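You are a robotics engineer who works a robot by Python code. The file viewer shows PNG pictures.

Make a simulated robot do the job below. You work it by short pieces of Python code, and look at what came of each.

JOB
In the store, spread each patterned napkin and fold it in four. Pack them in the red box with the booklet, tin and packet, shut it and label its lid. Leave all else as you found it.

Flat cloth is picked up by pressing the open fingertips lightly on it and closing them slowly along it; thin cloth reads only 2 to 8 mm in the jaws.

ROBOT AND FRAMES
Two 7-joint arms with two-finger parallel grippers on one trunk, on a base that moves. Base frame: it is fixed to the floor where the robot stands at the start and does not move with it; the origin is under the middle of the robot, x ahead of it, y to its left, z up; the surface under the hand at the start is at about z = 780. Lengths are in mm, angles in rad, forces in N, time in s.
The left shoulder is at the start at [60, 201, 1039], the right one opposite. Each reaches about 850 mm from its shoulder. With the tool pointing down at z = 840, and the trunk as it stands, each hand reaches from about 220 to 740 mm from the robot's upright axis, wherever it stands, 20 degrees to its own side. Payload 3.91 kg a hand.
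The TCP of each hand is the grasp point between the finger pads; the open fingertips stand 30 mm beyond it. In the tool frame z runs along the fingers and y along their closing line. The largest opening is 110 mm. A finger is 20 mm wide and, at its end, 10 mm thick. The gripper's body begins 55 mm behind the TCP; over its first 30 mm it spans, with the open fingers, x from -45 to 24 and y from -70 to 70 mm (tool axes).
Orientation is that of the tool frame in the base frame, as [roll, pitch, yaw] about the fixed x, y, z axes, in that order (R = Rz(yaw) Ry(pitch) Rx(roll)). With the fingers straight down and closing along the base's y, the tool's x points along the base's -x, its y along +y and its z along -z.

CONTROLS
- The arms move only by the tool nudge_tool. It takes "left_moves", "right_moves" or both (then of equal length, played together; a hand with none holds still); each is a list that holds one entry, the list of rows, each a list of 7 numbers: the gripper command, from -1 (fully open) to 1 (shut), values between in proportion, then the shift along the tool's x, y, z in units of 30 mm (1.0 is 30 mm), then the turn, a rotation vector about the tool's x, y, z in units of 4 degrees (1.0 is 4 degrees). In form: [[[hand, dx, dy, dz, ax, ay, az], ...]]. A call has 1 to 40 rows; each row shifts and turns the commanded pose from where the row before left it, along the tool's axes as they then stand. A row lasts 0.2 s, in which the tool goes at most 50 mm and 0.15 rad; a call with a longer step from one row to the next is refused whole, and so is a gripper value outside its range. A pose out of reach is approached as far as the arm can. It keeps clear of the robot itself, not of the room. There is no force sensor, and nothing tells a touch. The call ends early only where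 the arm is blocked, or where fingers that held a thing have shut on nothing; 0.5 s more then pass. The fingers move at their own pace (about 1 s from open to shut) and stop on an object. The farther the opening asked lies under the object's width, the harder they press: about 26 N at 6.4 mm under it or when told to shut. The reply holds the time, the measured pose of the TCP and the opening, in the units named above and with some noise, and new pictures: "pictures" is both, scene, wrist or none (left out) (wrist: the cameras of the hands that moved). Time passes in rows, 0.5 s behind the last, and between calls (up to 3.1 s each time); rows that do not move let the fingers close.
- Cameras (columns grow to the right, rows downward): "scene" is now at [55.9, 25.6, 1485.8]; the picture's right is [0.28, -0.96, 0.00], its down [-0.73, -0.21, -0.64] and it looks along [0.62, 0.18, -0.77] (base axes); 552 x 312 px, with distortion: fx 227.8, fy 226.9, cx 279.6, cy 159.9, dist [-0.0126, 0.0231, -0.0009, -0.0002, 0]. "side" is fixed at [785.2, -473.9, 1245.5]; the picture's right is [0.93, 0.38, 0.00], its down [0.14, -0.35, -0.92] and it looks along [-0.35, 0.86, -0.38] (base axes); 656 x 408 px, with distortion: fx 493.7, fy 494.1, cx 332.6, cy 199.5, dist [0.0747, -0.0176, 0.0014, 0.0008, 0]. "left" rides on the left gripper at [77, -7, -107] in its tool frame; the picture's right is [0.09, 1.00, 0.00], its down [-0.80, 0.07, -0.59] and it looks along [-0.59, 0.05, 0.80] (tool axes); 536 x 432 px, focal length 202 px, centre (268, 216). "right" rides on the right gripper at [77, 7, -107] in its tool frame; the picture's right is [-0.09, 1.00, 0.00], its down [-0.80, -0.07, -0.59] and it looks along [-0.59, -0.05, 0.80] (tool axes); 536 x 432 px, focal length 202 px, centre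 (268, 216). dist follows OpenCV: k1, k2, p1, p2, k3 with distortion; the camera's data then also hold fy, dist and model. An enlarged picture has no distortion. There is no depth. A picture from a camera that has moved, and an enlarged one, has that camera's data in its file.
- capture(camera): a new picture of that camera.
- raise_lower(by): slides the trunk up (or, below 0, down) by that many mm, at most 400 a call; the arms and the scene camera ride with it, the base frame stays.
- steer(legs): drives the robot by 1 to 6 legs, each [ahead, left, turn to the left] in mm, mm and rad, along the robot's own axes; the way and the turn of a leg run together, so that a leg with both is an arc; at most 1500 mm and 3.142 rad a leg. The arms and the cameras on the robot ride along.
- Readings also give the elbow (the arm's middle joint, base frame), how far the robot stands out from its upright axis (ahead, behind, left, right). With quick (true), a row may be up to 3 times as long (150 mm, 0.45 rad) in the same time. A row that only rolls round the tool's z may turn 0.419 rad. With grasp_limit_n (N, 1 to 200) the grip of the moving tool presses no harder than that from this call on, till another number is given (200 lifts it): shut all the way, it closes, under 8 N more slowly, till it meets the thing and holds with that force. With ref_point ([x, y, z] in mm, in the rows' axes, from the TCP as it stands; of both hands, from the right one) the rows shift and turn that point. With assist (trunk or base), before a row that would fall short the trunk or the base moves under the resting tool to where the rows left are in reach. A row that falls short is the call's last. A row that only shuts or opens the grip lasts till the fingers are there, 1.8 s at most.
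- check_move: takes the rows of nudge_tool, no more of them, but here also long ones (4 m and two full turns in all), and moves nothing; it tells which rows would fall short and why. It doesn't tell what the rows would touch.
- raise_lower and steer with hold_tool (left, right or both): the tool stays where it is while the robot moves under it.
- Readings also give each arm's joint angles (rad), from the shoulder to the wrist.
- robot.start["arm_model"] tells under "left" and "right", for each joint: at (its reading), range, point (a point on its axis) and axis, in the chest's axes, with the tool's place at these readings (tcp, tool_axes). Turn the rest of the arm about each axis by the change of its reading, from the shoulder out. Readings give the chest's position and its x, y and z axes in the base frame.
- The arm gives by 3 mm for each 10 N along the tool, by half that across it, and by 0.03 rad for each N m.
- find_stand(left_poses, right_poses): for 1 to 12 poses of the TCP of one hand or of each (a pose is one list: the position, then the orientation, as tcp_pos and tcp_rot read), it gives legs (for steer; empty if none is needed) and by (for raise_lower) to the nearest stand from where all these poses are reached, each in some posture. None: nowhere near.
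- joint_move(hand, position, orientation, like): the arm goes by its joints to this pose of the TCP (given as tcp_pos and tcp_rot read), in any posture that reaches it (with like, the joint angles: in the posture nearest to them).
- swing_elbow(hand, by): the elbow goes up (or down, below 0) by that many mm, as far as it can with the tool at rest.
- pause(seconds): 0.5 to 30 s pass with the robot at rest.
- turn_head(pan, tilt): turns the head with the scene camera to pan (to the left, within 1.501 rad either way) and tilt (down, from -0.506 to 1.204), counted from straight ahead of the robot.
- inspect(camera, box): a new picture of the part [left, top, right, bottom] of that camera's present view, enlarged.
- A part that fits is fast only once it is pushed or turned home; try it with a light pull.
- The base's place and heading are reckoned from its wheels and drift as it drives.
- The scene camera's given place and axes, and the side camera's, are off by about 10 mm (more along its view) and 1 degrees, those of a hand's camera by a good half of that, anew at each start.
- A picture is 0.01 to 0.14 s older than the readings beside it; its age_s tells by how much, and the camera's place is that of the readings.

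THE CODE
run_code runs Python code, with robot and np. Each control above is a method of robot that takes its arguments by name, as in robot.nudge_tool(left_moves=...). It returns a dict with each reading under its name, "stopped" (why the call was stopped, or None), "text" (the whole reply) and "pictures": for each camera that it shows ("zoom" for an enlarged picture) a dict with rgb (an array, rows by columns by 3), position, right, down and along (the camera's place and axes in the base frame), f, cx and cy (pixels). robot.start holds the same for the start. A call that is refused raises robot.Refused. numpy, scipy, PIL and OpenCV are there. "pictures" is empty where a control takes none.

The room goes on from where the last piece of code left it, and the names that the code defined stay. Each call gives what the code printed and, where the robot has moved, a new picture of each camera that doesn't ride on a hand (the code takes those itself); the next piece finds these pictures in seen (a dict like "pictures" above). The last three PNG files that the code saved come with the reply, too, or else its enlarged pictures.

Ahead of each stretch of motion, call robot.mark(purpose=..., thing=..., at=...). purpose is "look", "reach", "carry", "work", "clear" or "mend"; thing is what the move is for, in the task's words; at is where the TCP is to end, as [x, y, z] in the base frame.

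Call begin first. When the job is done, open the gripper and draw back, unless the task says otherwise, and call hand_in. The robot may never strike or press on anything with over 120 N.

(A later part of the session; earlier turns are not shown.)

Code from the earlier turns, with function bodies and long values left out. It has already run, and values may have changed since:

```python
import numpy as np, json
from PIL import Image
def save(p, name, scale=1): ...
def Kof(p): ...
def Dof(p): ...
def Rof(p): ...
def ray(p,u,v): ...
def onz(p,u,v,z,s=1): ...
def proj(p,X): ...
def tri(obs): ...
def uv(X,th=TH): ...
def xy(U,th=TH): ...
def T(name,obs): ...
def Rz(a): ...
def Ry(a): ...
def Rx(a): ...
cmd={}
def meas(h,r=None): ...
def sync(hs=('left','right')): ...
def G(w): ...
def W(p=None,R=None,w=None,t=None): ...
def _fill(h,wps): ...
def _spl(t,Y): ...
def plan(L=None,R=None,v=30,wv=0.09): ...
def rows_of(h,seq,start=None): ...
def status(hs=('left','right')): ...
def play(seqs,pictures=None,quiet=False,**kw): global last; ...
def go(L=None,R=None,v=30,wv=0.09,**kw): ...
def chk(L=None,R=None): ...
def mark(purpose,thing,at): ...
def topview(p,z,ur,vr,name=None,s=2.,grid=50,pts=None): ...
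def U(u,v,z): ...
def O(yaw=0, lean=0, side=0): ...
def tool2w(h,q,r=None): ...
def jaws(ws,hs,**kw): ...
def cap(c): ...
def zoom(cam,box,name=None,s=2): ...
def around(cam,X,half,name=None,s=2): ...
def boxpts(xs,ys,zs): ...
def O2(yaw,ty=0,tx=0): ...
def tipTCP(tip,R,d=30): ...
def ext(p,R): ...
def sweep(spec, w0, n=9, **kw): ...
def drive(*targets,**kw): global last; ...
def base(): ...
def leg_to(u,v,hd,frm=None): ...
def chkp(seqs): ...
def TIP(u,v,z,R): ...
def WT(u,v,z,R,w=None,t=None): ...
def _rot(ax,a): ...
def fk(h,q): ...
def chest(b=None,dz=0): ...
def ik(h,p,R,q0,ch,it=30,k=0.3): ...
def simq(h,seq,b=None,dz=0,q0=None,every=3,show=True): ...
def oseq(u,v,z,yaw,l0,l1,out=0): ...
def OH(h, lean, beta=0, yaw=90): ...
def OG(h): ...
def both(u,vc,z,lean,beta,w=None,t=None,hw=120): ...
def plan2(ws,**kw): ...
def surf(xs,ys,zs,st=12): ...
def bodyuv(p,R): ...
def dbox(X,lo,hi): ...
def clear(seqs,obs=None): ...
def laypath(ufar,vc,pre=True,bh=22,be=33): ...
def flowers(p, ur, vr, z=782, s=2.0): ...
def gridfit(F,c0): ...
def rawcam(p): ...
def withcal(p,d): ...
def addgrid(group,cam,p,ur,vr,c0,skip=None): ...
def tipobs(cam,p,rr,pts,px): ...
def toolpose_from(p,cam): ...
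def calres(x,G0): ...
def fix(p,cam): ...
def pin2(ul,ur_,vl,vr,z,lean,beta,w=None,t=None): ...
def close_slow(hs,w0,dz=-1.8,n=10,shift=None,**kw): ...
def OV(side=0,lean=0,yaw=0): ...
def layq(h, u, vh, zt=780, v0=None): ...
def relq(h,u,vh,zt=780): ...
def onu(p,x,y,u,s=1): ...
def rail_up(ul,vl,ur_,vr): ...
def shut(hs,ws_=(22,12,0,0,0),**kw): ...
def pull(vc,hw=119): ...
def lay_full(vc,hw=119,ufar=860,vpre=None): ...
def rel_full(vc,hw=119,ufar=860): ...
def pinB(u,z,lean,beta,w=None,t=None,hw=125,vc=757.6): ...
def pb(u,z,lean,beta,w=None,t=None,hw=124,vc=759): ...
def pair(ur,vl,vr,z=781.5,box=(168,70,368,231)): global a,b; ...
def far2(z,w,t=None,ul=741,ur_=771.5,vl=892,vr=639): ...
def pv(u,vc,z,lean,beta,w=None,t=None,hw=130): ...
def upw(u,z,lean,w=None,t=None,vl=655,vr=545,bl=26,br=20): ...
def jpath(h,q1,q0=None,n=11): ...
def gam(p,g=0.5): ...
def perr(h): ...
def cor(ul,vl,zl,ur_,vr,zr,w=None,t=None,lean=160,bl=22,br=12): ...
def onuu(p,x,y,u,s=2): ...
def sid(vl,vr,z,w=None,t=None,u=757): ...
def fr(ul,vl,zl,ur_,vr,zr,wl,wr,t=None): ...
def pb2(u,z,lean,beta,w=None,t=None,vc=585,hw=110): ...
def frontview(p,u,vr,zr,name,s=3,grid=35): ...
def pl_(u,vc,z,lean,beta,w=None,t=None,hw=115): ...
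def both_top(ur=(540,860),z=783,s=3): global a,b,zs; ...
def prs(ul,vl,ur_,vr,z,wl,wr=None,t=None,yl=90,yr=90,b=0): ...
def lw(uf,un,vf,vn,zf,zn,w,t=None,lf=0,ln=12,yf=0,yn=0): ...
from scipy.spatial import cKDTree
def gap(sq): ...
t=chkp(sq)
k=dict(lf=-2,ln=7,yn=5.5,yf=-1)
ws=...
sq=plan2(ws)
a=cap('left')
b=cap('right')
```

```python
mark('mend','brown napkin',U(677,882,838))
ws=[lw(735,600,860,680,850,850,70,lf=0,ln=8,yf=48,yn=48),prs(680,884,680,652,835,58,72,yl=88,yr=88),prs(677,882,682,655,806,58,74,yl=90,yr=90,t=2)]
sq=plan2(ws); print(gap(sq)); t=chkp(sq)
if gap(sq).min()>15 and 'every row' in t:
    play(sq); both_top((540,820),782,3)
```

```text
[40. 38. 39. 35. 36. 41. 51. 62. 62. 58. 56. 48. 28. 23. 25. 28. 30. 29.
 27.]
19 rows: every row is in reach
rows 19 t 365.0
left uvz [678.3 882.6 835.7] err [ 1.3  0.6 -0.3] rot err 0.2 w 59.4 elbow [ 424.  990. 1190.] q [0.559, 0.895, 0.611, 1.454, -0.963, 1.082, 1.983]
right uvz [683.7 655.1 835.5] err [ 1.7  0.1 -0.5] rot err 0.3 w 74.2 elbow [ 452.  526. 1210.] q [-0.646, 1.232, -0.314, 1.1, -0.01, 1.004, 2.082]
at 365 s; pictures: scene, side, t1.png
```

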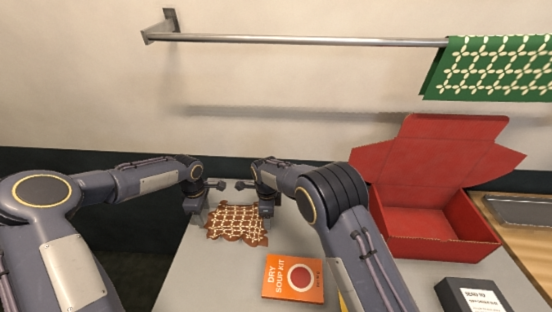

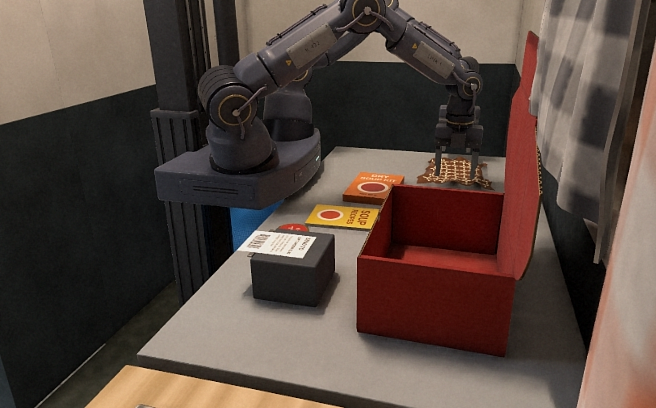

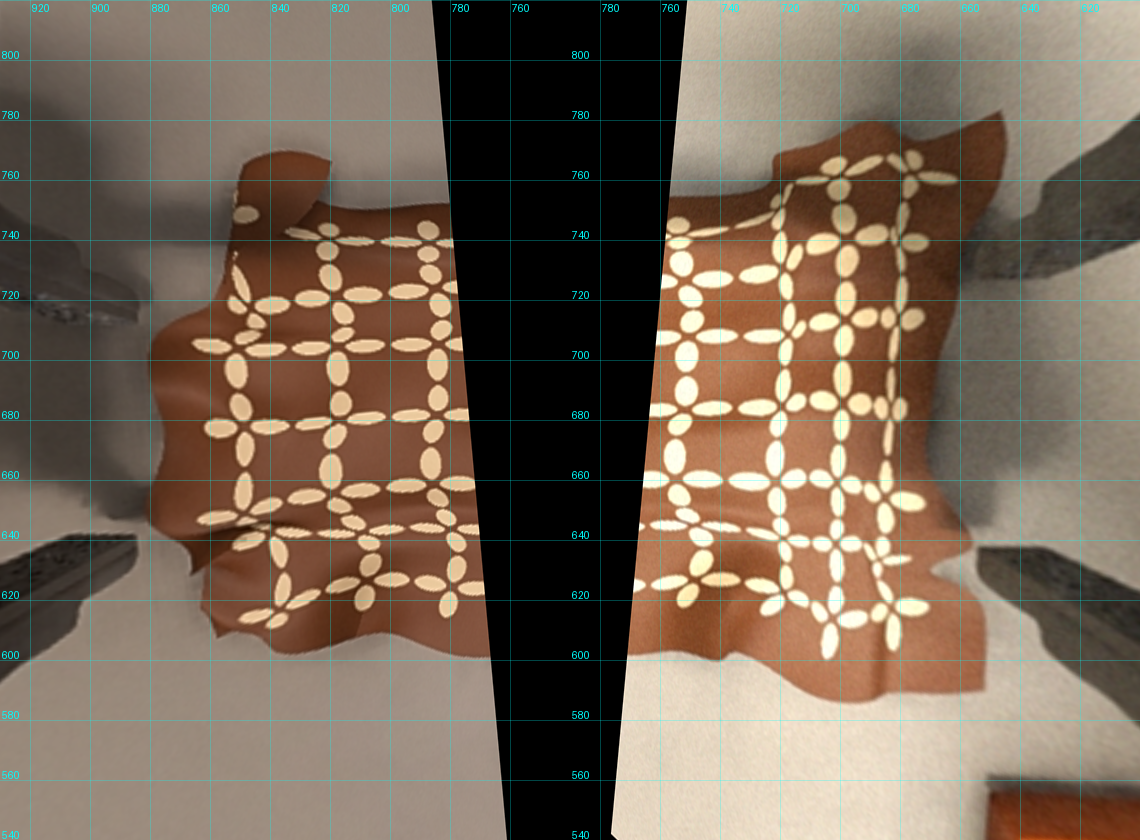

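```python
ws=[prs(675.5,876,678.5,659,790,50,68,t=3,b=2),prs(675.5,876,678.5,659,779,50,68,t=3,b=2),prs(675.5,876,678.5,659,777.8,50,68,t=2,b=2)]
sq=plan2(ws); print(gap(sq)); t=chkp(sq)
if gap(sq).min()>12 and 'every row' in t:
    mark('mend','brown napkin',U(680,903,808))
    play(sq)
    play(plan2([prs(680,902,680,640,777.8,68,78,t=12,b=0.5)]))
    both_top((540,820),782,3)
```

```text
[27. 26. 26. 26. 26. 26. 26. 26.]
8 rows: every row is in reach
rows 8 t 366.9
left uvz [677.  877.7 810.7] err [1.5 0.7 2.9] rot err 0.1 w 49.3 elbow [ 430.  994. 1175.] q [0.571, 0.942, 0.593, 1.452, -0.965, 1.025, 1.977]
right uvz [680.5 657.9 811.4] err [ 2.  -0.1  3.6] rot err 0.1 w 68.3 elbow [ 459.  524. 1200.] q [-0.621, 1.26, -0.295, 1.124, 0.009, 0.925, 2.065]
rows 12 t 369.7
left uvz [681.3 901.1 810.4] err [ 1.3 -1.2  2.6] rot err 0.3 w 68.0 elbow [ 428.  999. 1171.] q [0.597, 0.948, 0.597, 1.41, -0.979, 1.052, 1.93]
right uvz [682.1 641.7 811.4] err [2.1 2.  3.6] rot err 0.4 w 77.6 elbow [ 460.  519. 1204.] q [-0.613, 1.243, -0.311, 1.15, -0.003, 0.922, 2.051]
at 370 s; pictures: scene, side, t1.png
```

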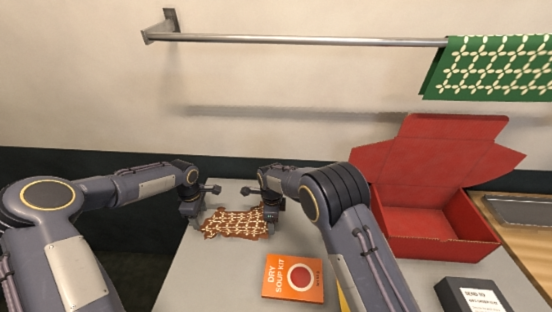

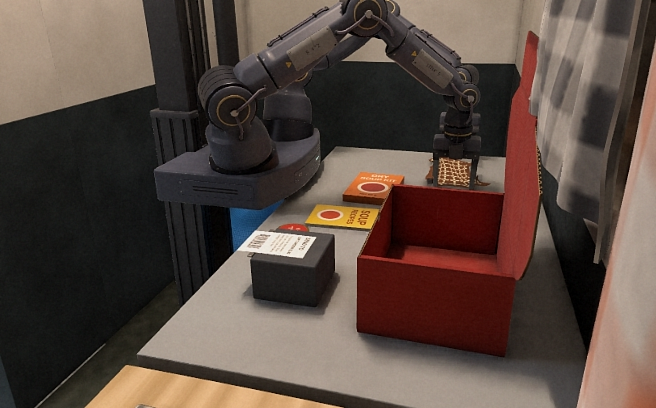

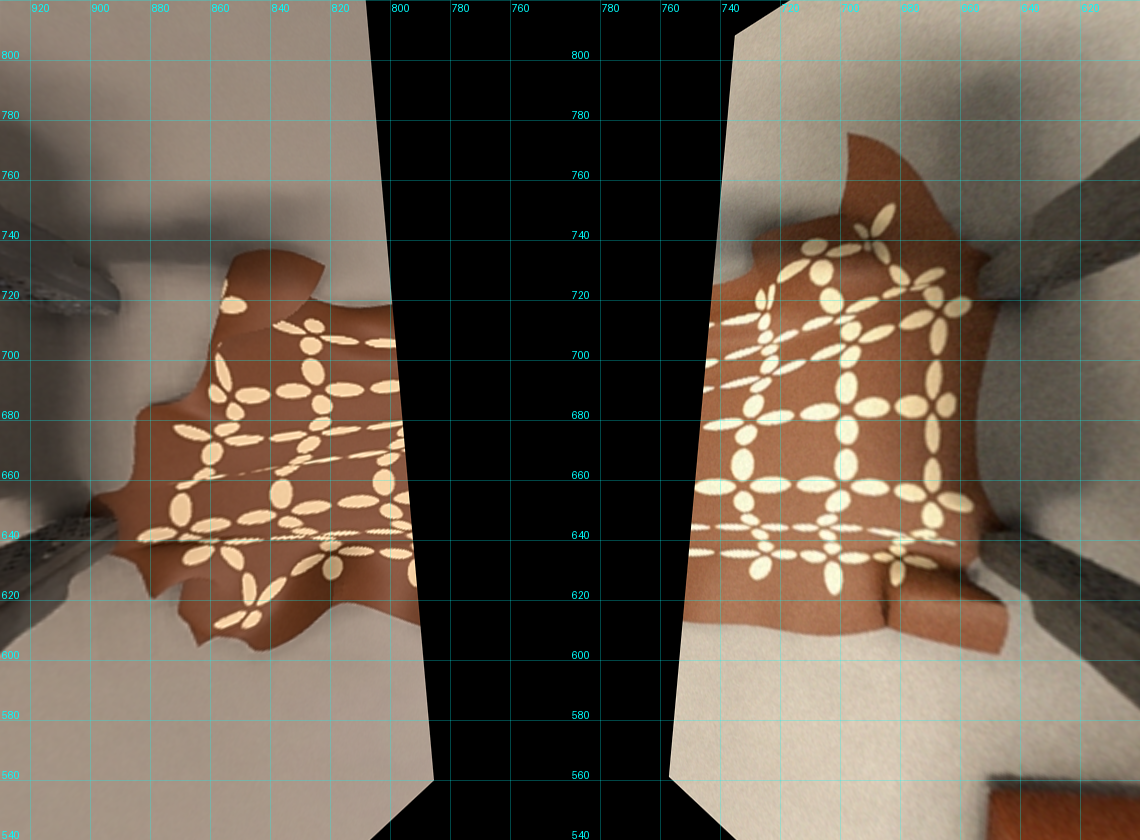

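```python
mark('mend','brown napkin',U(665,880,835))
Rl=OH('left',0,1,90)
go(L=[WT(678,890,777.8,Rl,68,t=5),WT(678,889,786,Rl,68,t=3),WT(668,882,812,Rl,50,t=3)])
both_top((540,820),782,3)
zs=around('scene',U(670,770,790),68,'z1.png',2)
```

```text
rows 11 t 372.3
left uvz [668.8 883.6 841.8] err [ 0.8  1.  -0.2] rot err 0.2 w 50.1 elbow [ 415.  993. 1197.] q [0.578, 0.862, 0.613, 1.489, -0.932, 1.068, 1.965]
at 372 s; pictures: scene, side, t1.png, z1.png
```

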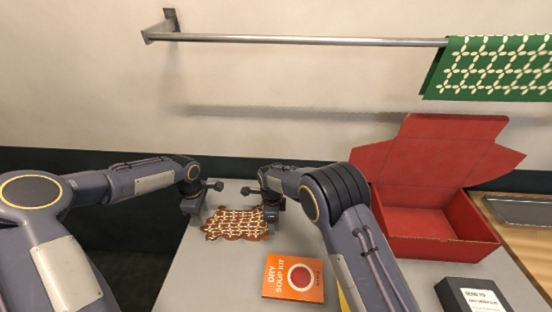

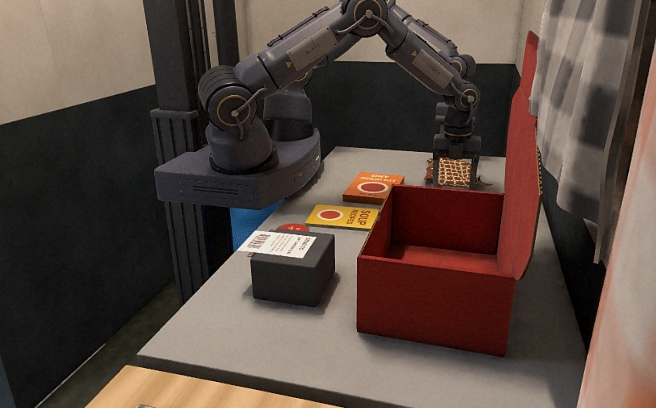

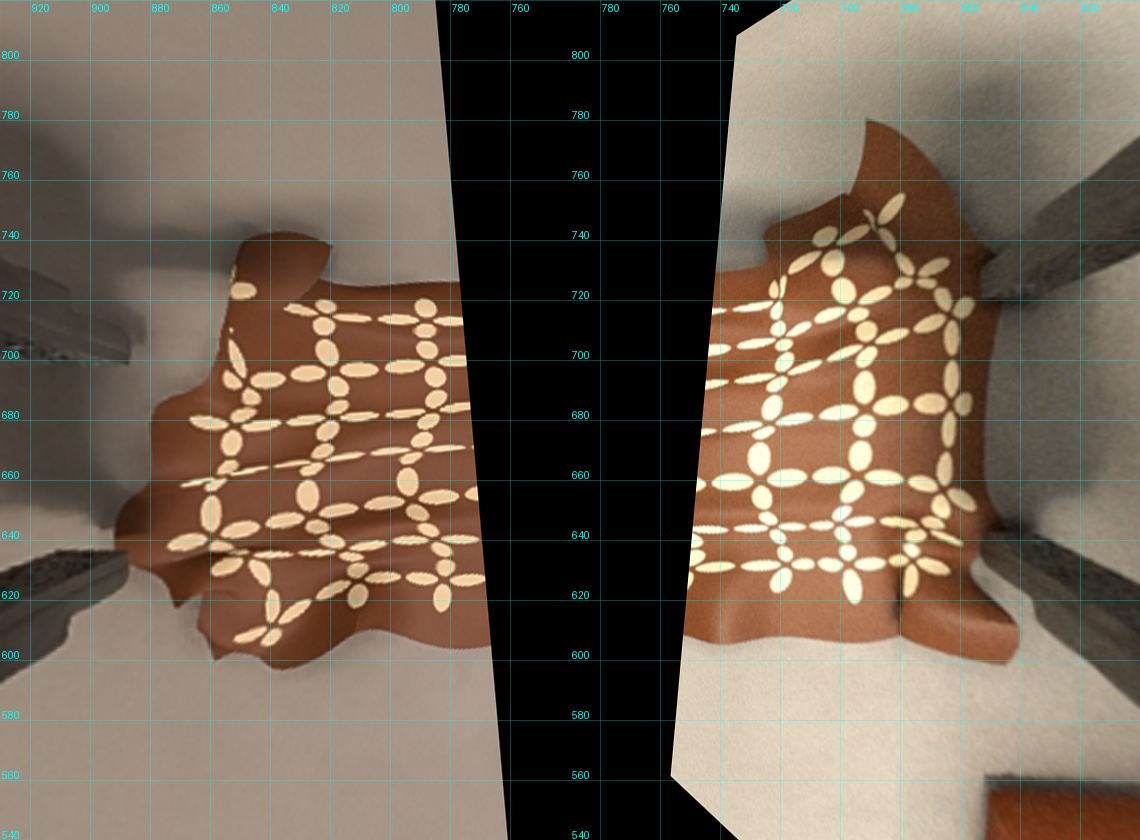

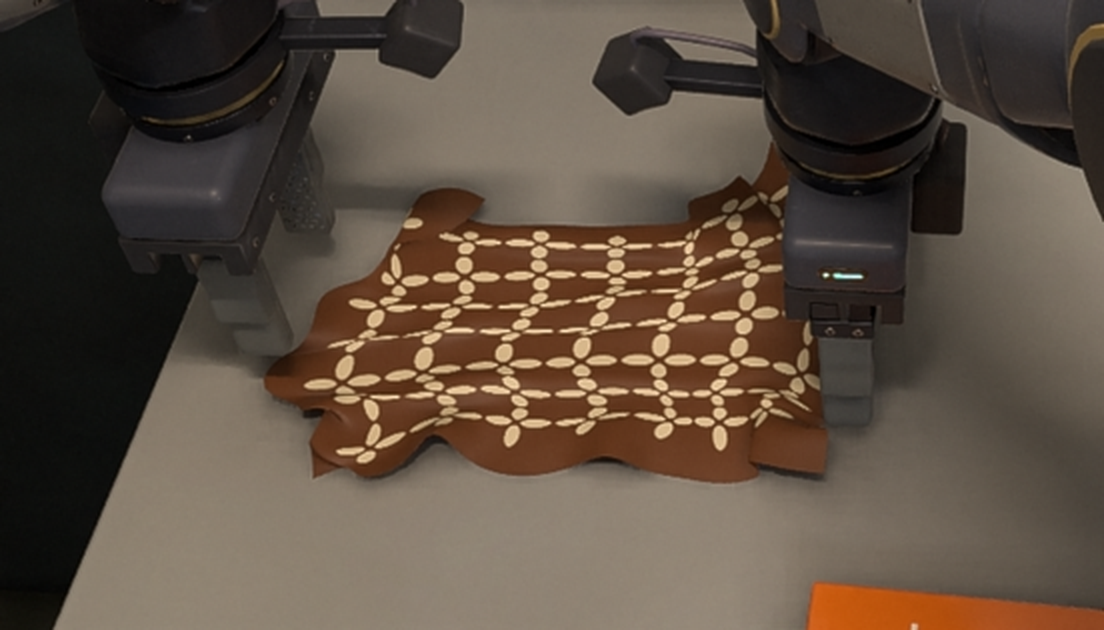

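```python
mark('mend','brown napkin',U(682,884,808))
ws=[prs(662,876,680,640.5,790,40,76,t=4,b=1.5),prs(659,871,681,656,790,38,68,t=3,b=2),prs(659,871,681,656,779,38,68,t=3,b=2),prs(659,871,681,656,777.5,38,68,t=2,b=2)]
sq=plan2(ws); print(gap(sq)); t=chkp(sq)
if gap(sq).min()>12 and 'every row' in t:
    play(sq)
    play(plan2([prs(672,881,680,650,777.5,80,80,t=24,b=1)]))
    both_top((540,820),782,3)
    zs=around('scene',U(670,770,790),68,'z1.png',2)
```

```text
[45. 44. 43. 42. 37. 28. 24. 24. 24. 24. 24. 24.]
12 rows: every row is in reach
rows 12 t 374.8
left uvz [660.2 873.  810.9] err [1.2 0.9 3.4] rot err 0.1 w 37.2 elbow [ 423.  997. 1183.] q [0.586, 0.913, 0.595, 1.531, -0.981, 0.993, 2.014]
right uvz [682.8 654.8 811.7] err [ 1.8 -0.1  4.2] rot err 0.1 w 67.8 elbow [ 460.  523. 1200.] q [-0.616, 1.262, -0.298, 1.121, 0.012, 0.925, 2.056]
rows 24 t 380.2
left uvz [674.3 880.5 810.4] err [ 2.3 -1.   2.9] rot err 0.5 w 79.8 elbow [ 430.  993. 1178.] q [0.565, 0.937, 0.581, 1.459, -0.972, 1.028, 1.986]
right uvz [682.9 651.4 811.6] err [2.9 1.9 4.1] rot err 0.2 w 80.1 elbow [ 459.  524. 1201.] q [-0.623, 1.26, -0.311, 1.124, 0.007, 0.932, 2.063]
at 380 s; pictures: scene, side, t1.png, z1.png
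```

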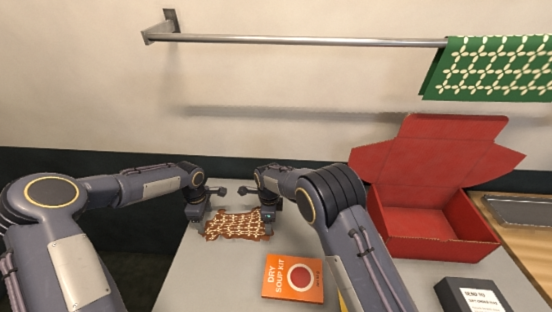

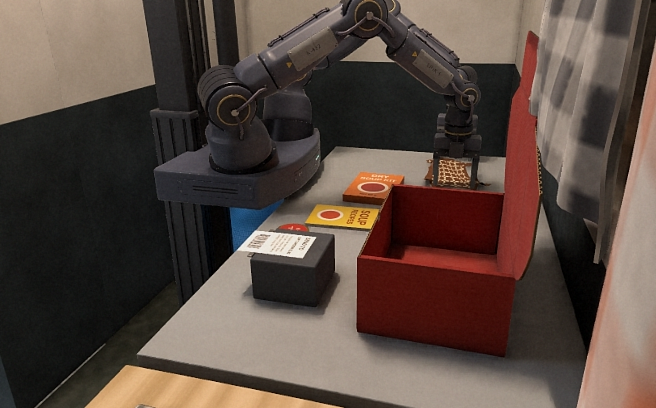

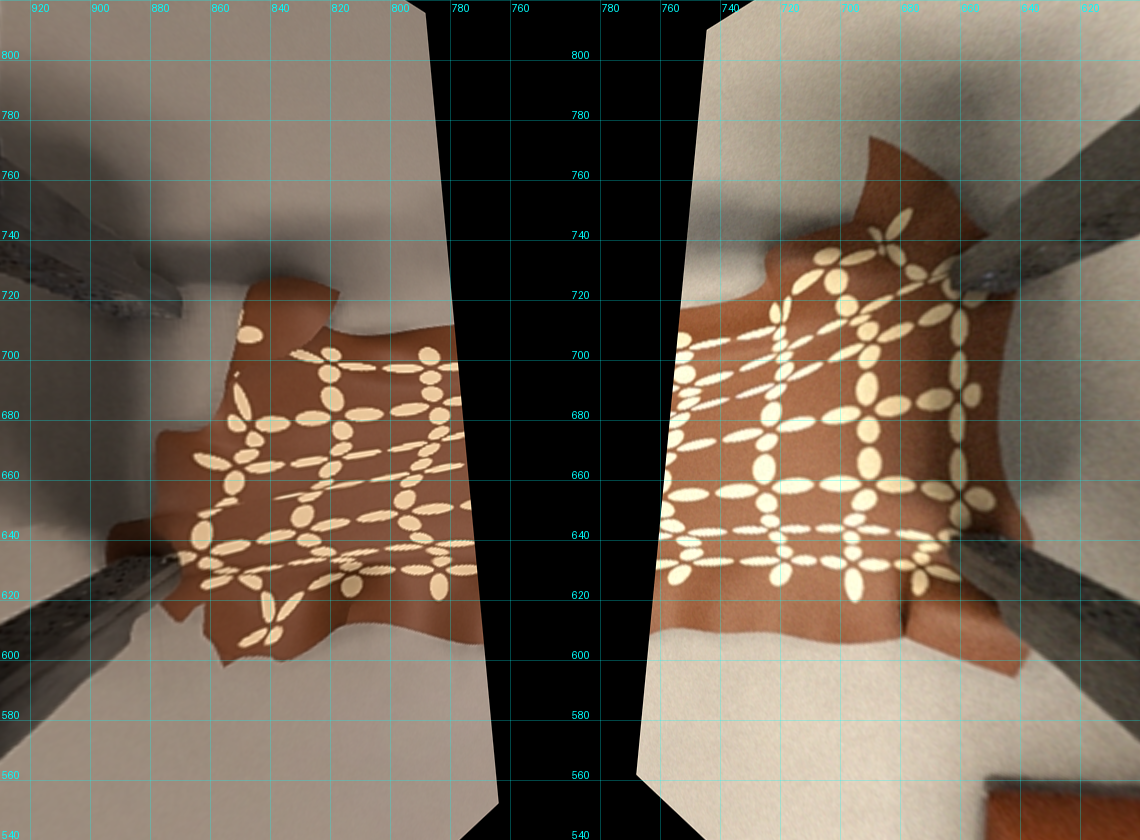

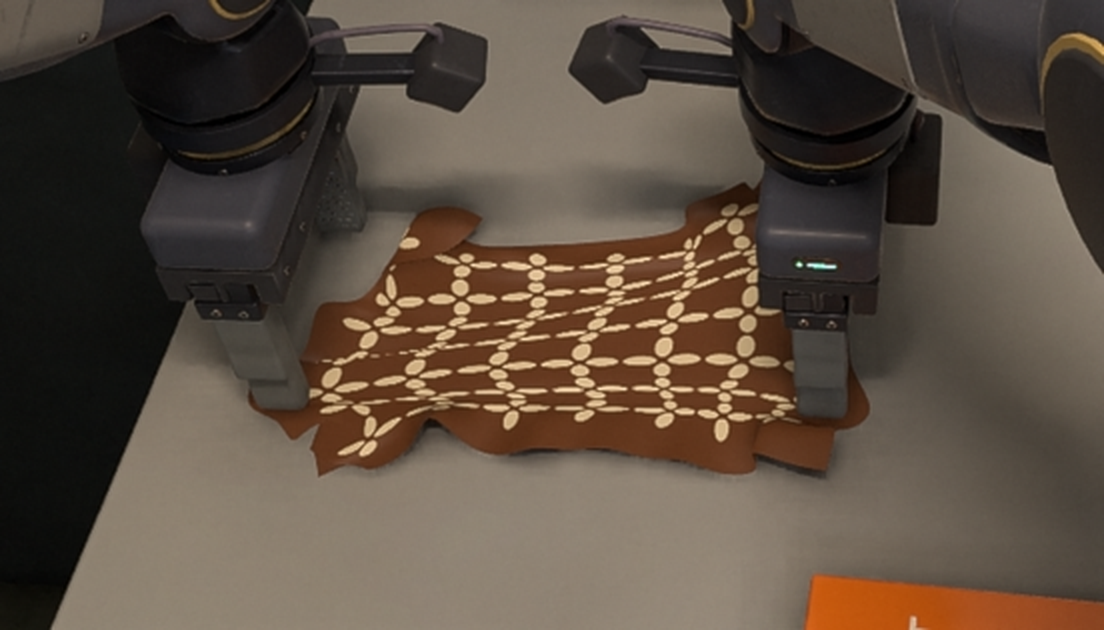

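```python
t0=np.array(Image.open('t1.png'))
r=robot.pause(seconds=15)
both_top((540,820),782,3)
t1=np.array(Image.open('t1.png'))
mix=np.stack([t0[...,1],t1[...,1],t1[...,1]],-1); Image.fromarray(mix).save('t3.png')
last=r; status()
```

```text
left uvz [674.3 880.5 810.4] err [ 2.3 -1.   2.9] rot err 0.4 w 79.8 elbow [ 430.  993. 1178.] q [0.565, 0.937, 0.581, 1.459, -0.972, 1.028, 1.986]
right uvz [682.9 651.4 811.6] err [2.9 1.9 4.1] rot err 0.2 w 80.1 elbow [ 459.  524. 1201.] q [-0.623, 1.26, -0.311, 1.124, 0.007, 0.932, 2.063]
at 395 s; pictures: scene, side, t1.png, t3.png
```

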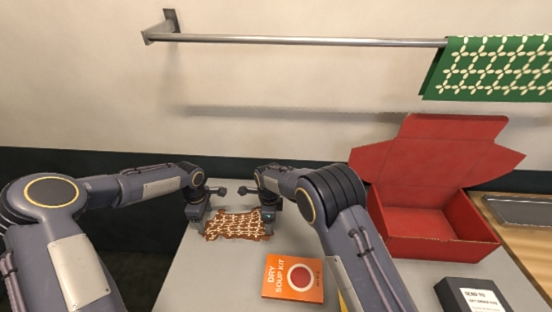

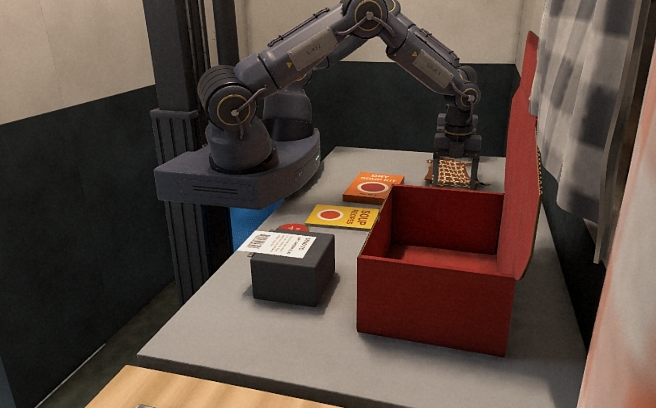

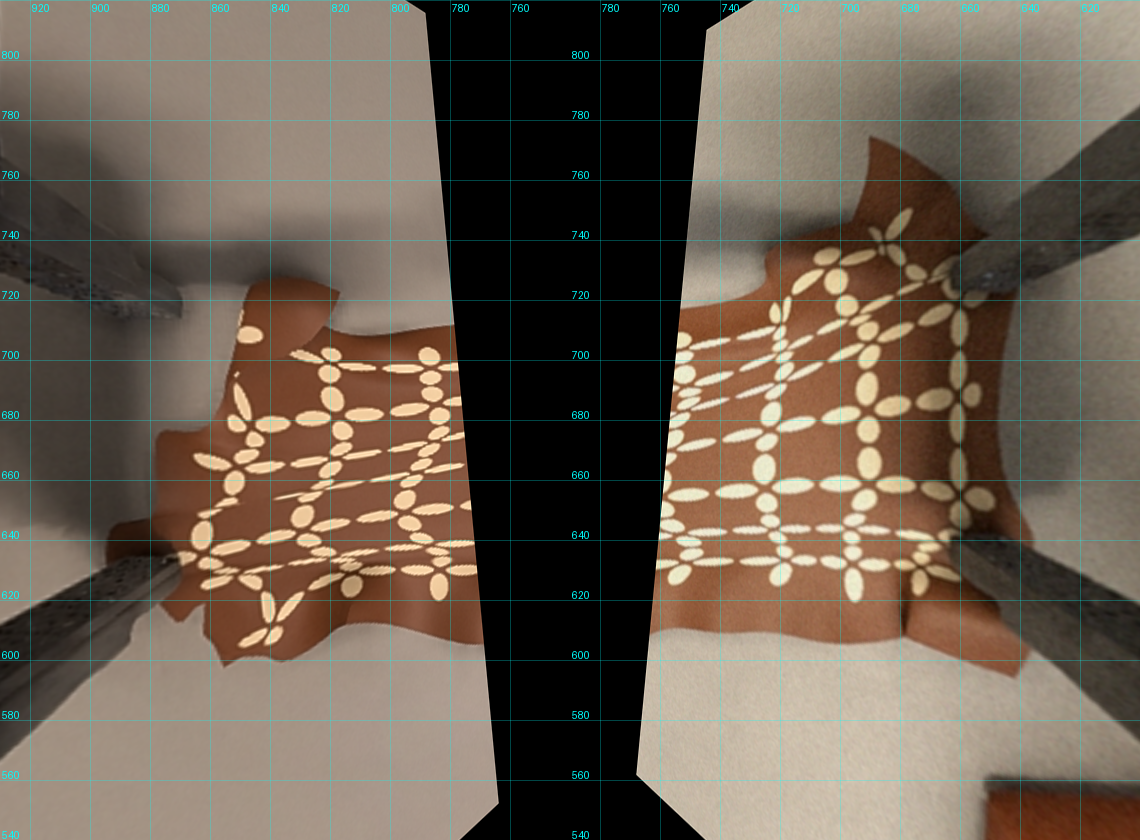

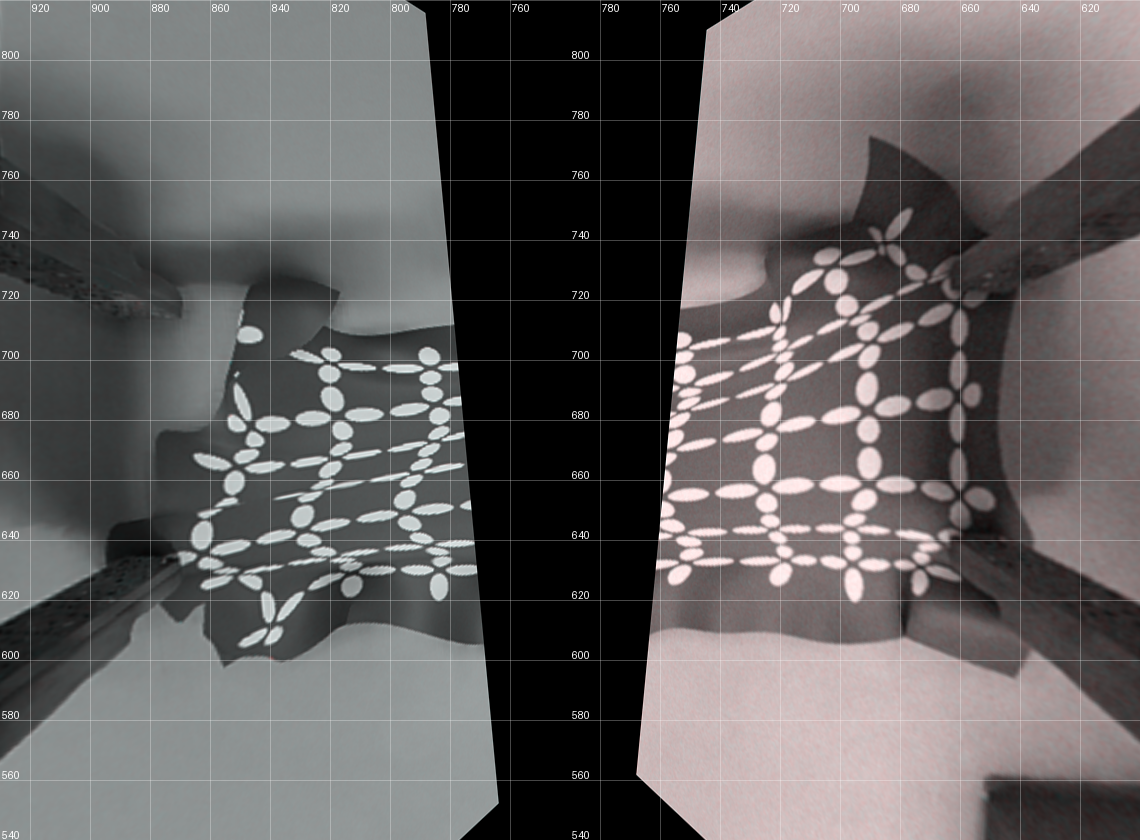

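```python
import time
mark('mend','brown napkin',U(655,866,826))
Rl=OH('left',0,1,90); Rl2=OH('left',0,3,90)
t_=time.time()
go(L=[WT(672,875,777.5,Rl,78,t=3),WT(672,874,786,Rl,78,t=3),WT(655,866,797,Rl2,32,t=4)])
print(time.time()-t_)
both_top((580,780),782,4)
```

```text
rows 10 t 397.5
left uvz [656.5 868.3 826.8] err [ 1.5  0.7 -0.2] rot err 0.5 w 32.2 elbow [ 416.  997. 1193.] q [0.595, 0.874, 0.625, 1.557, -0.958, 1.011, 2.021]
8.25646710395813
at 398 s; pictures: scene, side, t1.png
```

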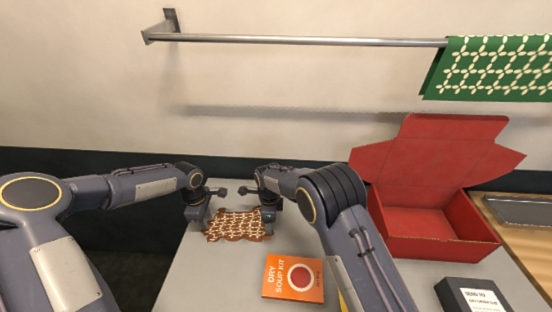

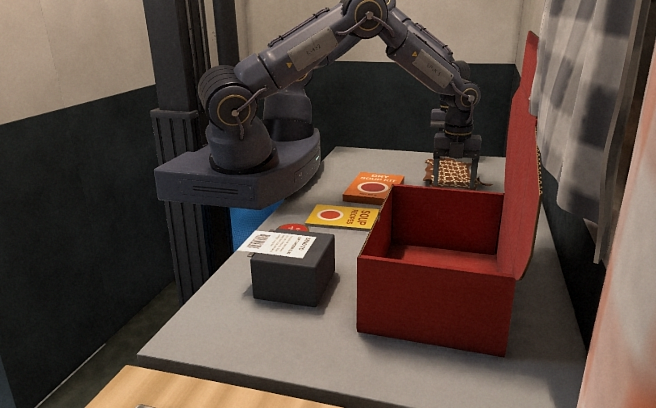

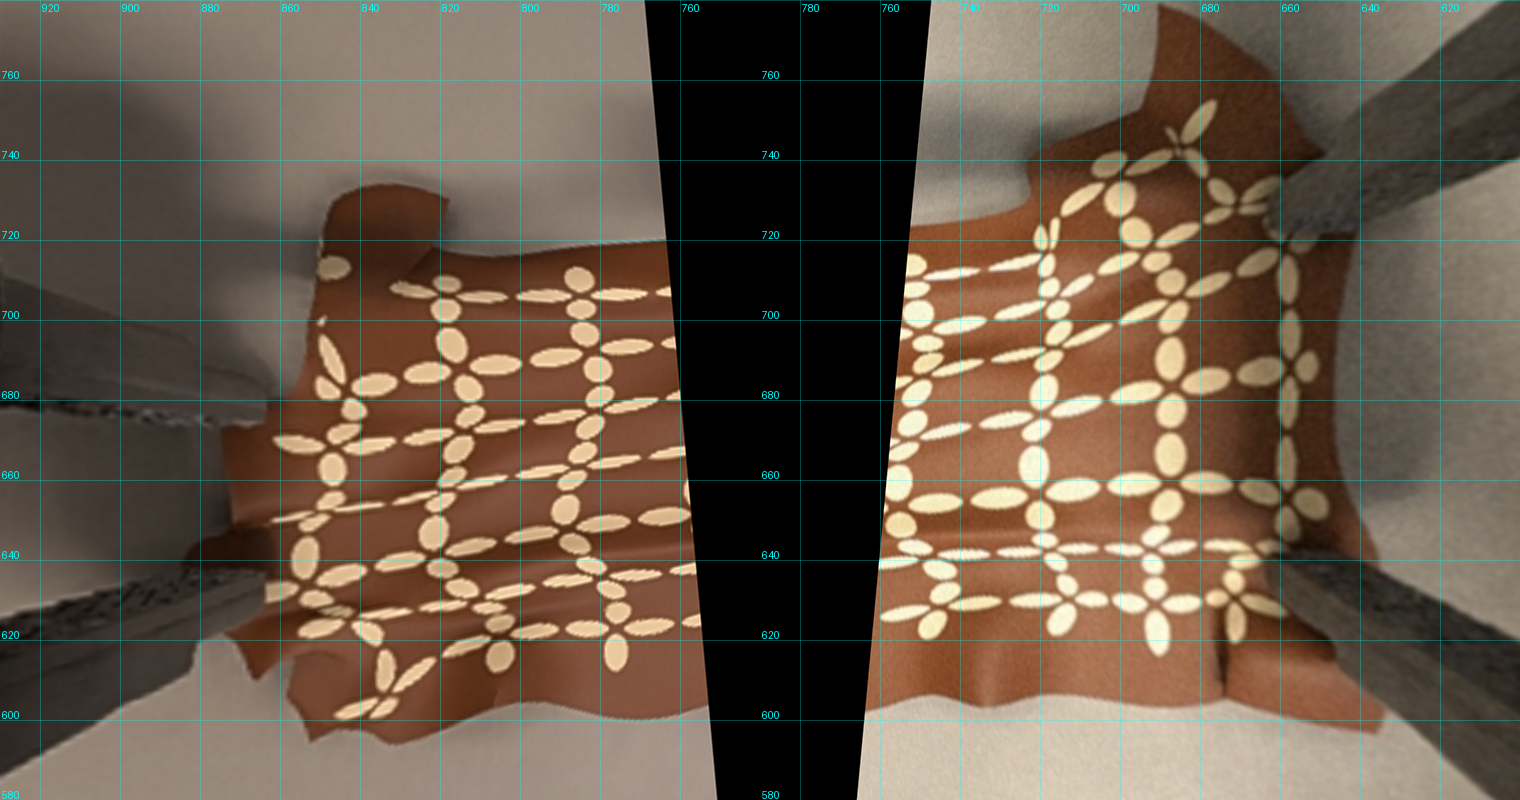

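```python
Rl2=OH('left',0,3.5,90)
ws=[WT(650,858,790,Rl2,25,t=3),WT(650,858,779,Rl2,25,t=3),WT(650,858,777.5,Rl2,25,t=2)]
sq=plan(L=ws); print([round(cKDTree(bodyuv(l[0],l[1])).query(bodyuv(*cmd['right']))[0].min()) for l in sq['left']]); t=chkp(sq)
if 'every row' in t:
    mark('mend','brown napkin',U(660,861,808))
    play(sq)
    go(L=[WT(659,861,777.5,Rl2,43,t=8)])
    both_top((580,780),782,4)
```

```text
[23, 21, 19, 18, 19, 19, 19, 19]
8 rows: every row is in reach
rows 8 t 399.2
left uvz [651.5 860.6 811.1] err [1.5 0.7 3.7] rot err 0.4 w 25.2 elbow [ 421.  997. 1187.] q [0.586, 0.899, 0.602, 1.578, -0.972, 0.969, 2.047]
rows 8 t 401.0
left uvz [660.2 862.6 811.1] err [ 1.2 -0.2  3.7] rot err 0.5 w 42.6 elbow [ 424.  995. 1182.] q [0.578, 0.916, 0.6, 1.534, -0.963, 0.988, 2.025]
at 401 s; pictures: scene, side, t1.png
```

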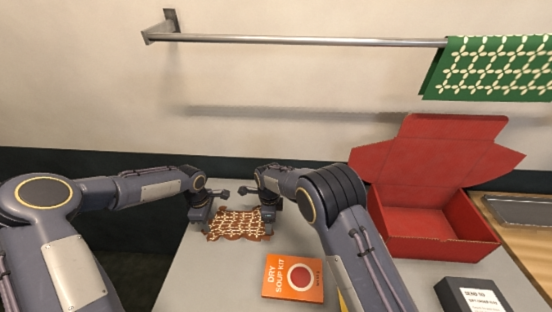

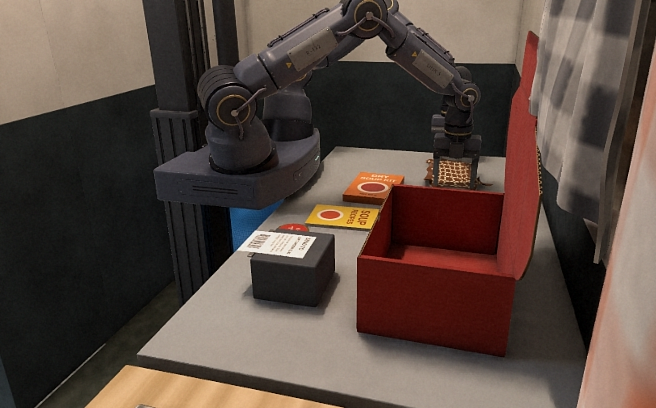

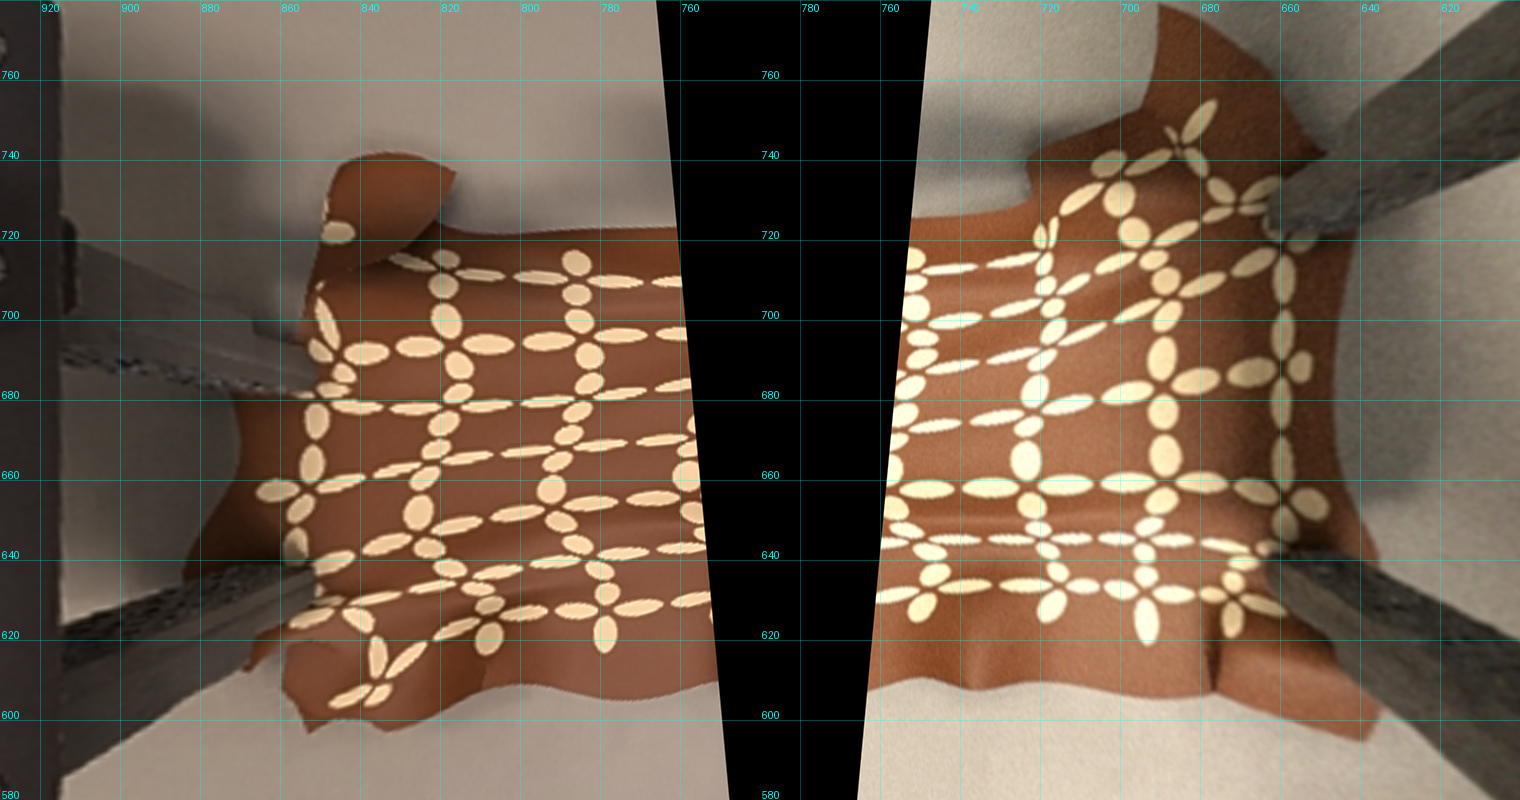

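```python
Rl2=OH('left',0,2,90)
mark('mend','brown napkin',U(678,878,808))
go(L=[WT(677,877,777.3,Rl2,74,t=16)])
both_top((580,780),782,4)
zs=around('scene',U(670,770,790),68,'z1.png',2)
```

```text
rows 16 t 404.5
left uvz [678.6 876.2 810.7] err [ 1.6 -1.8  3.4] rot err 0.7 w 73.9 elbow [ 432.  992. 1174.] q [0.565, 0.946, 0.588, 1.438, -0.948, 1.031, 1.967]
at 405 s; pictures: scene, side, t1.png, z1.png
```

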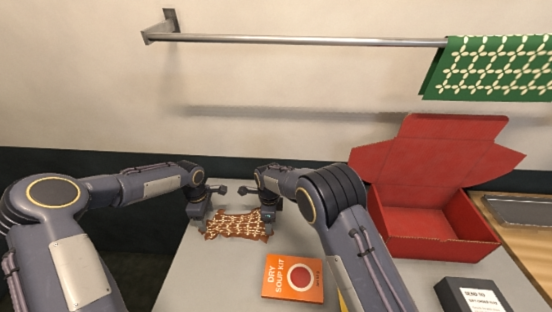

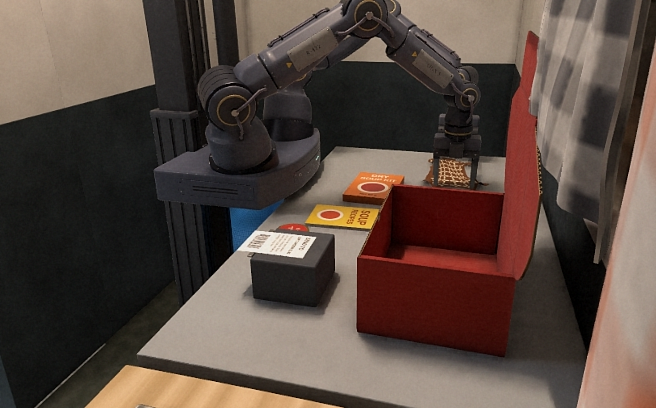

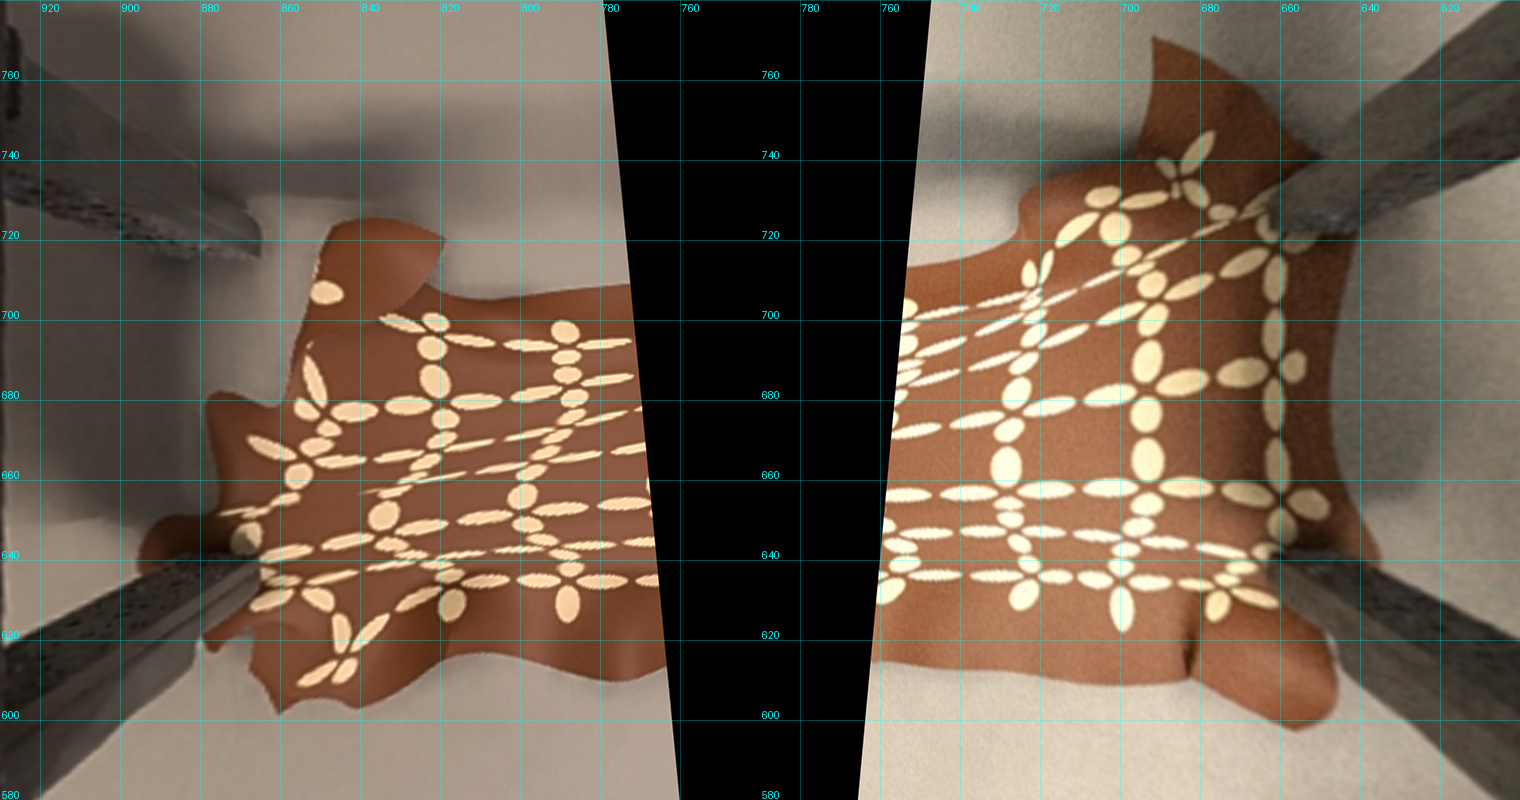

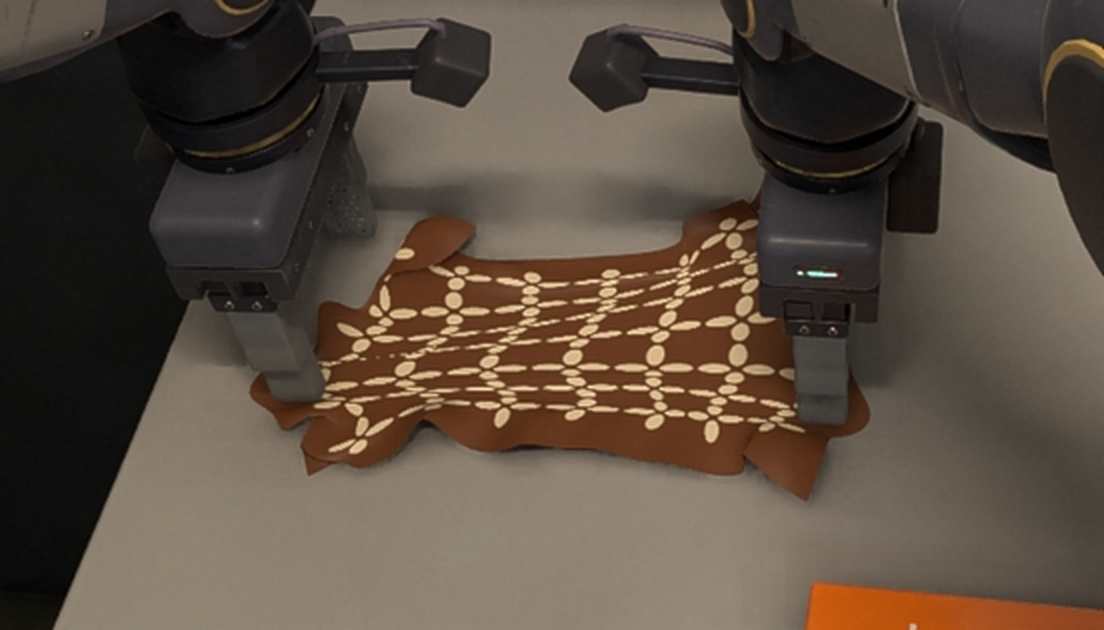

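```python
zg=zoom('scene',[410,20,552,100],'z1.png',2)
zb2=zoom('side',[500,120,600,182],'z2.png',1)
```

```text
at 405 s; pictures: z1.png, z2.png
```

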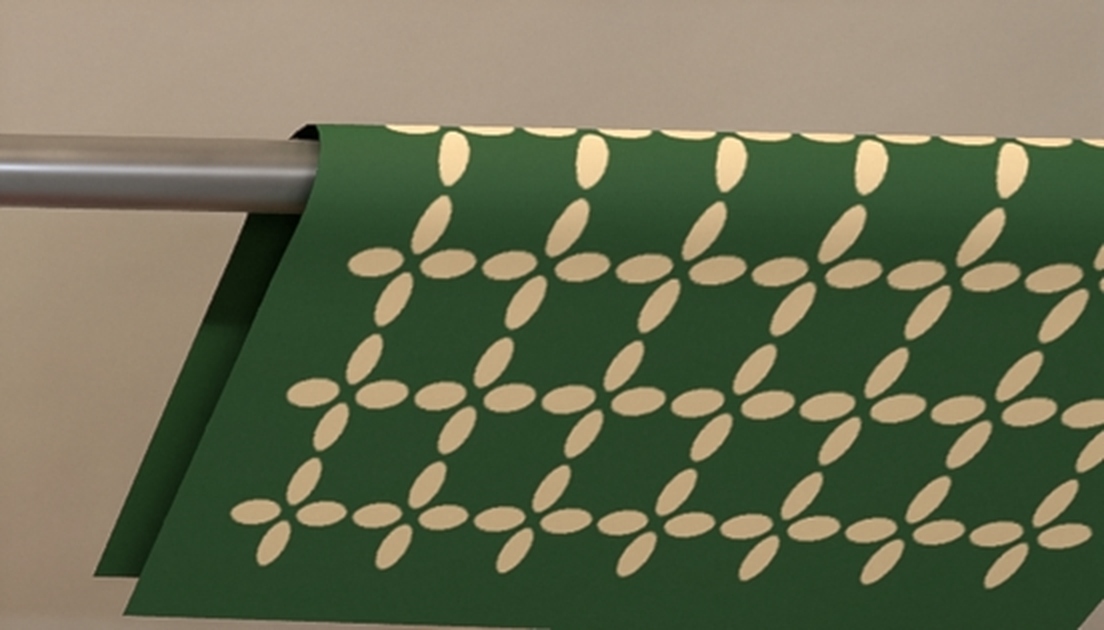

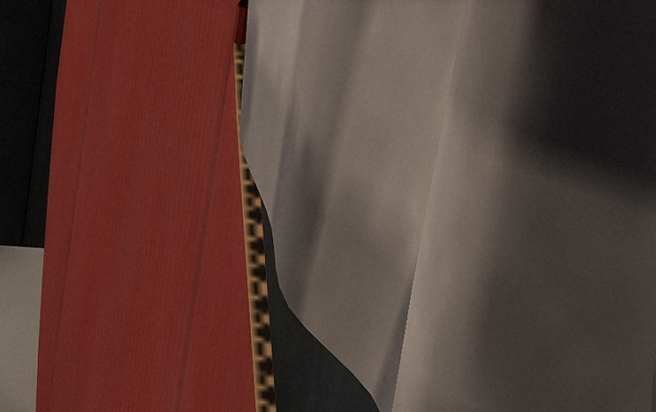

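```python
mark('reach','brown napkin',U(652,860,808))
Rl=OH('left',0,2,90); Rl2=OH('left',0,3.5,90)
go(L=[WT(676,869,777.5,Rl,74,t=3),WT(675,868,788,Rl,74,t=3),WT(652,859,792,Rl2,46,t=4)])
both_top((580,780),782,4)
```

```text
rows 10 t 407.2
left uvz [653.8 861.4 821.3] err [ 1.8  0.6 -0.6] rot err 0.4 w 45.9 elbow [ 417.  995. 1192.] q [0.583, 0.88, 0.611, 1.569, -0.953, 0.991, 2.033]
at 407 s; pictures: scene, side, t1.png
```

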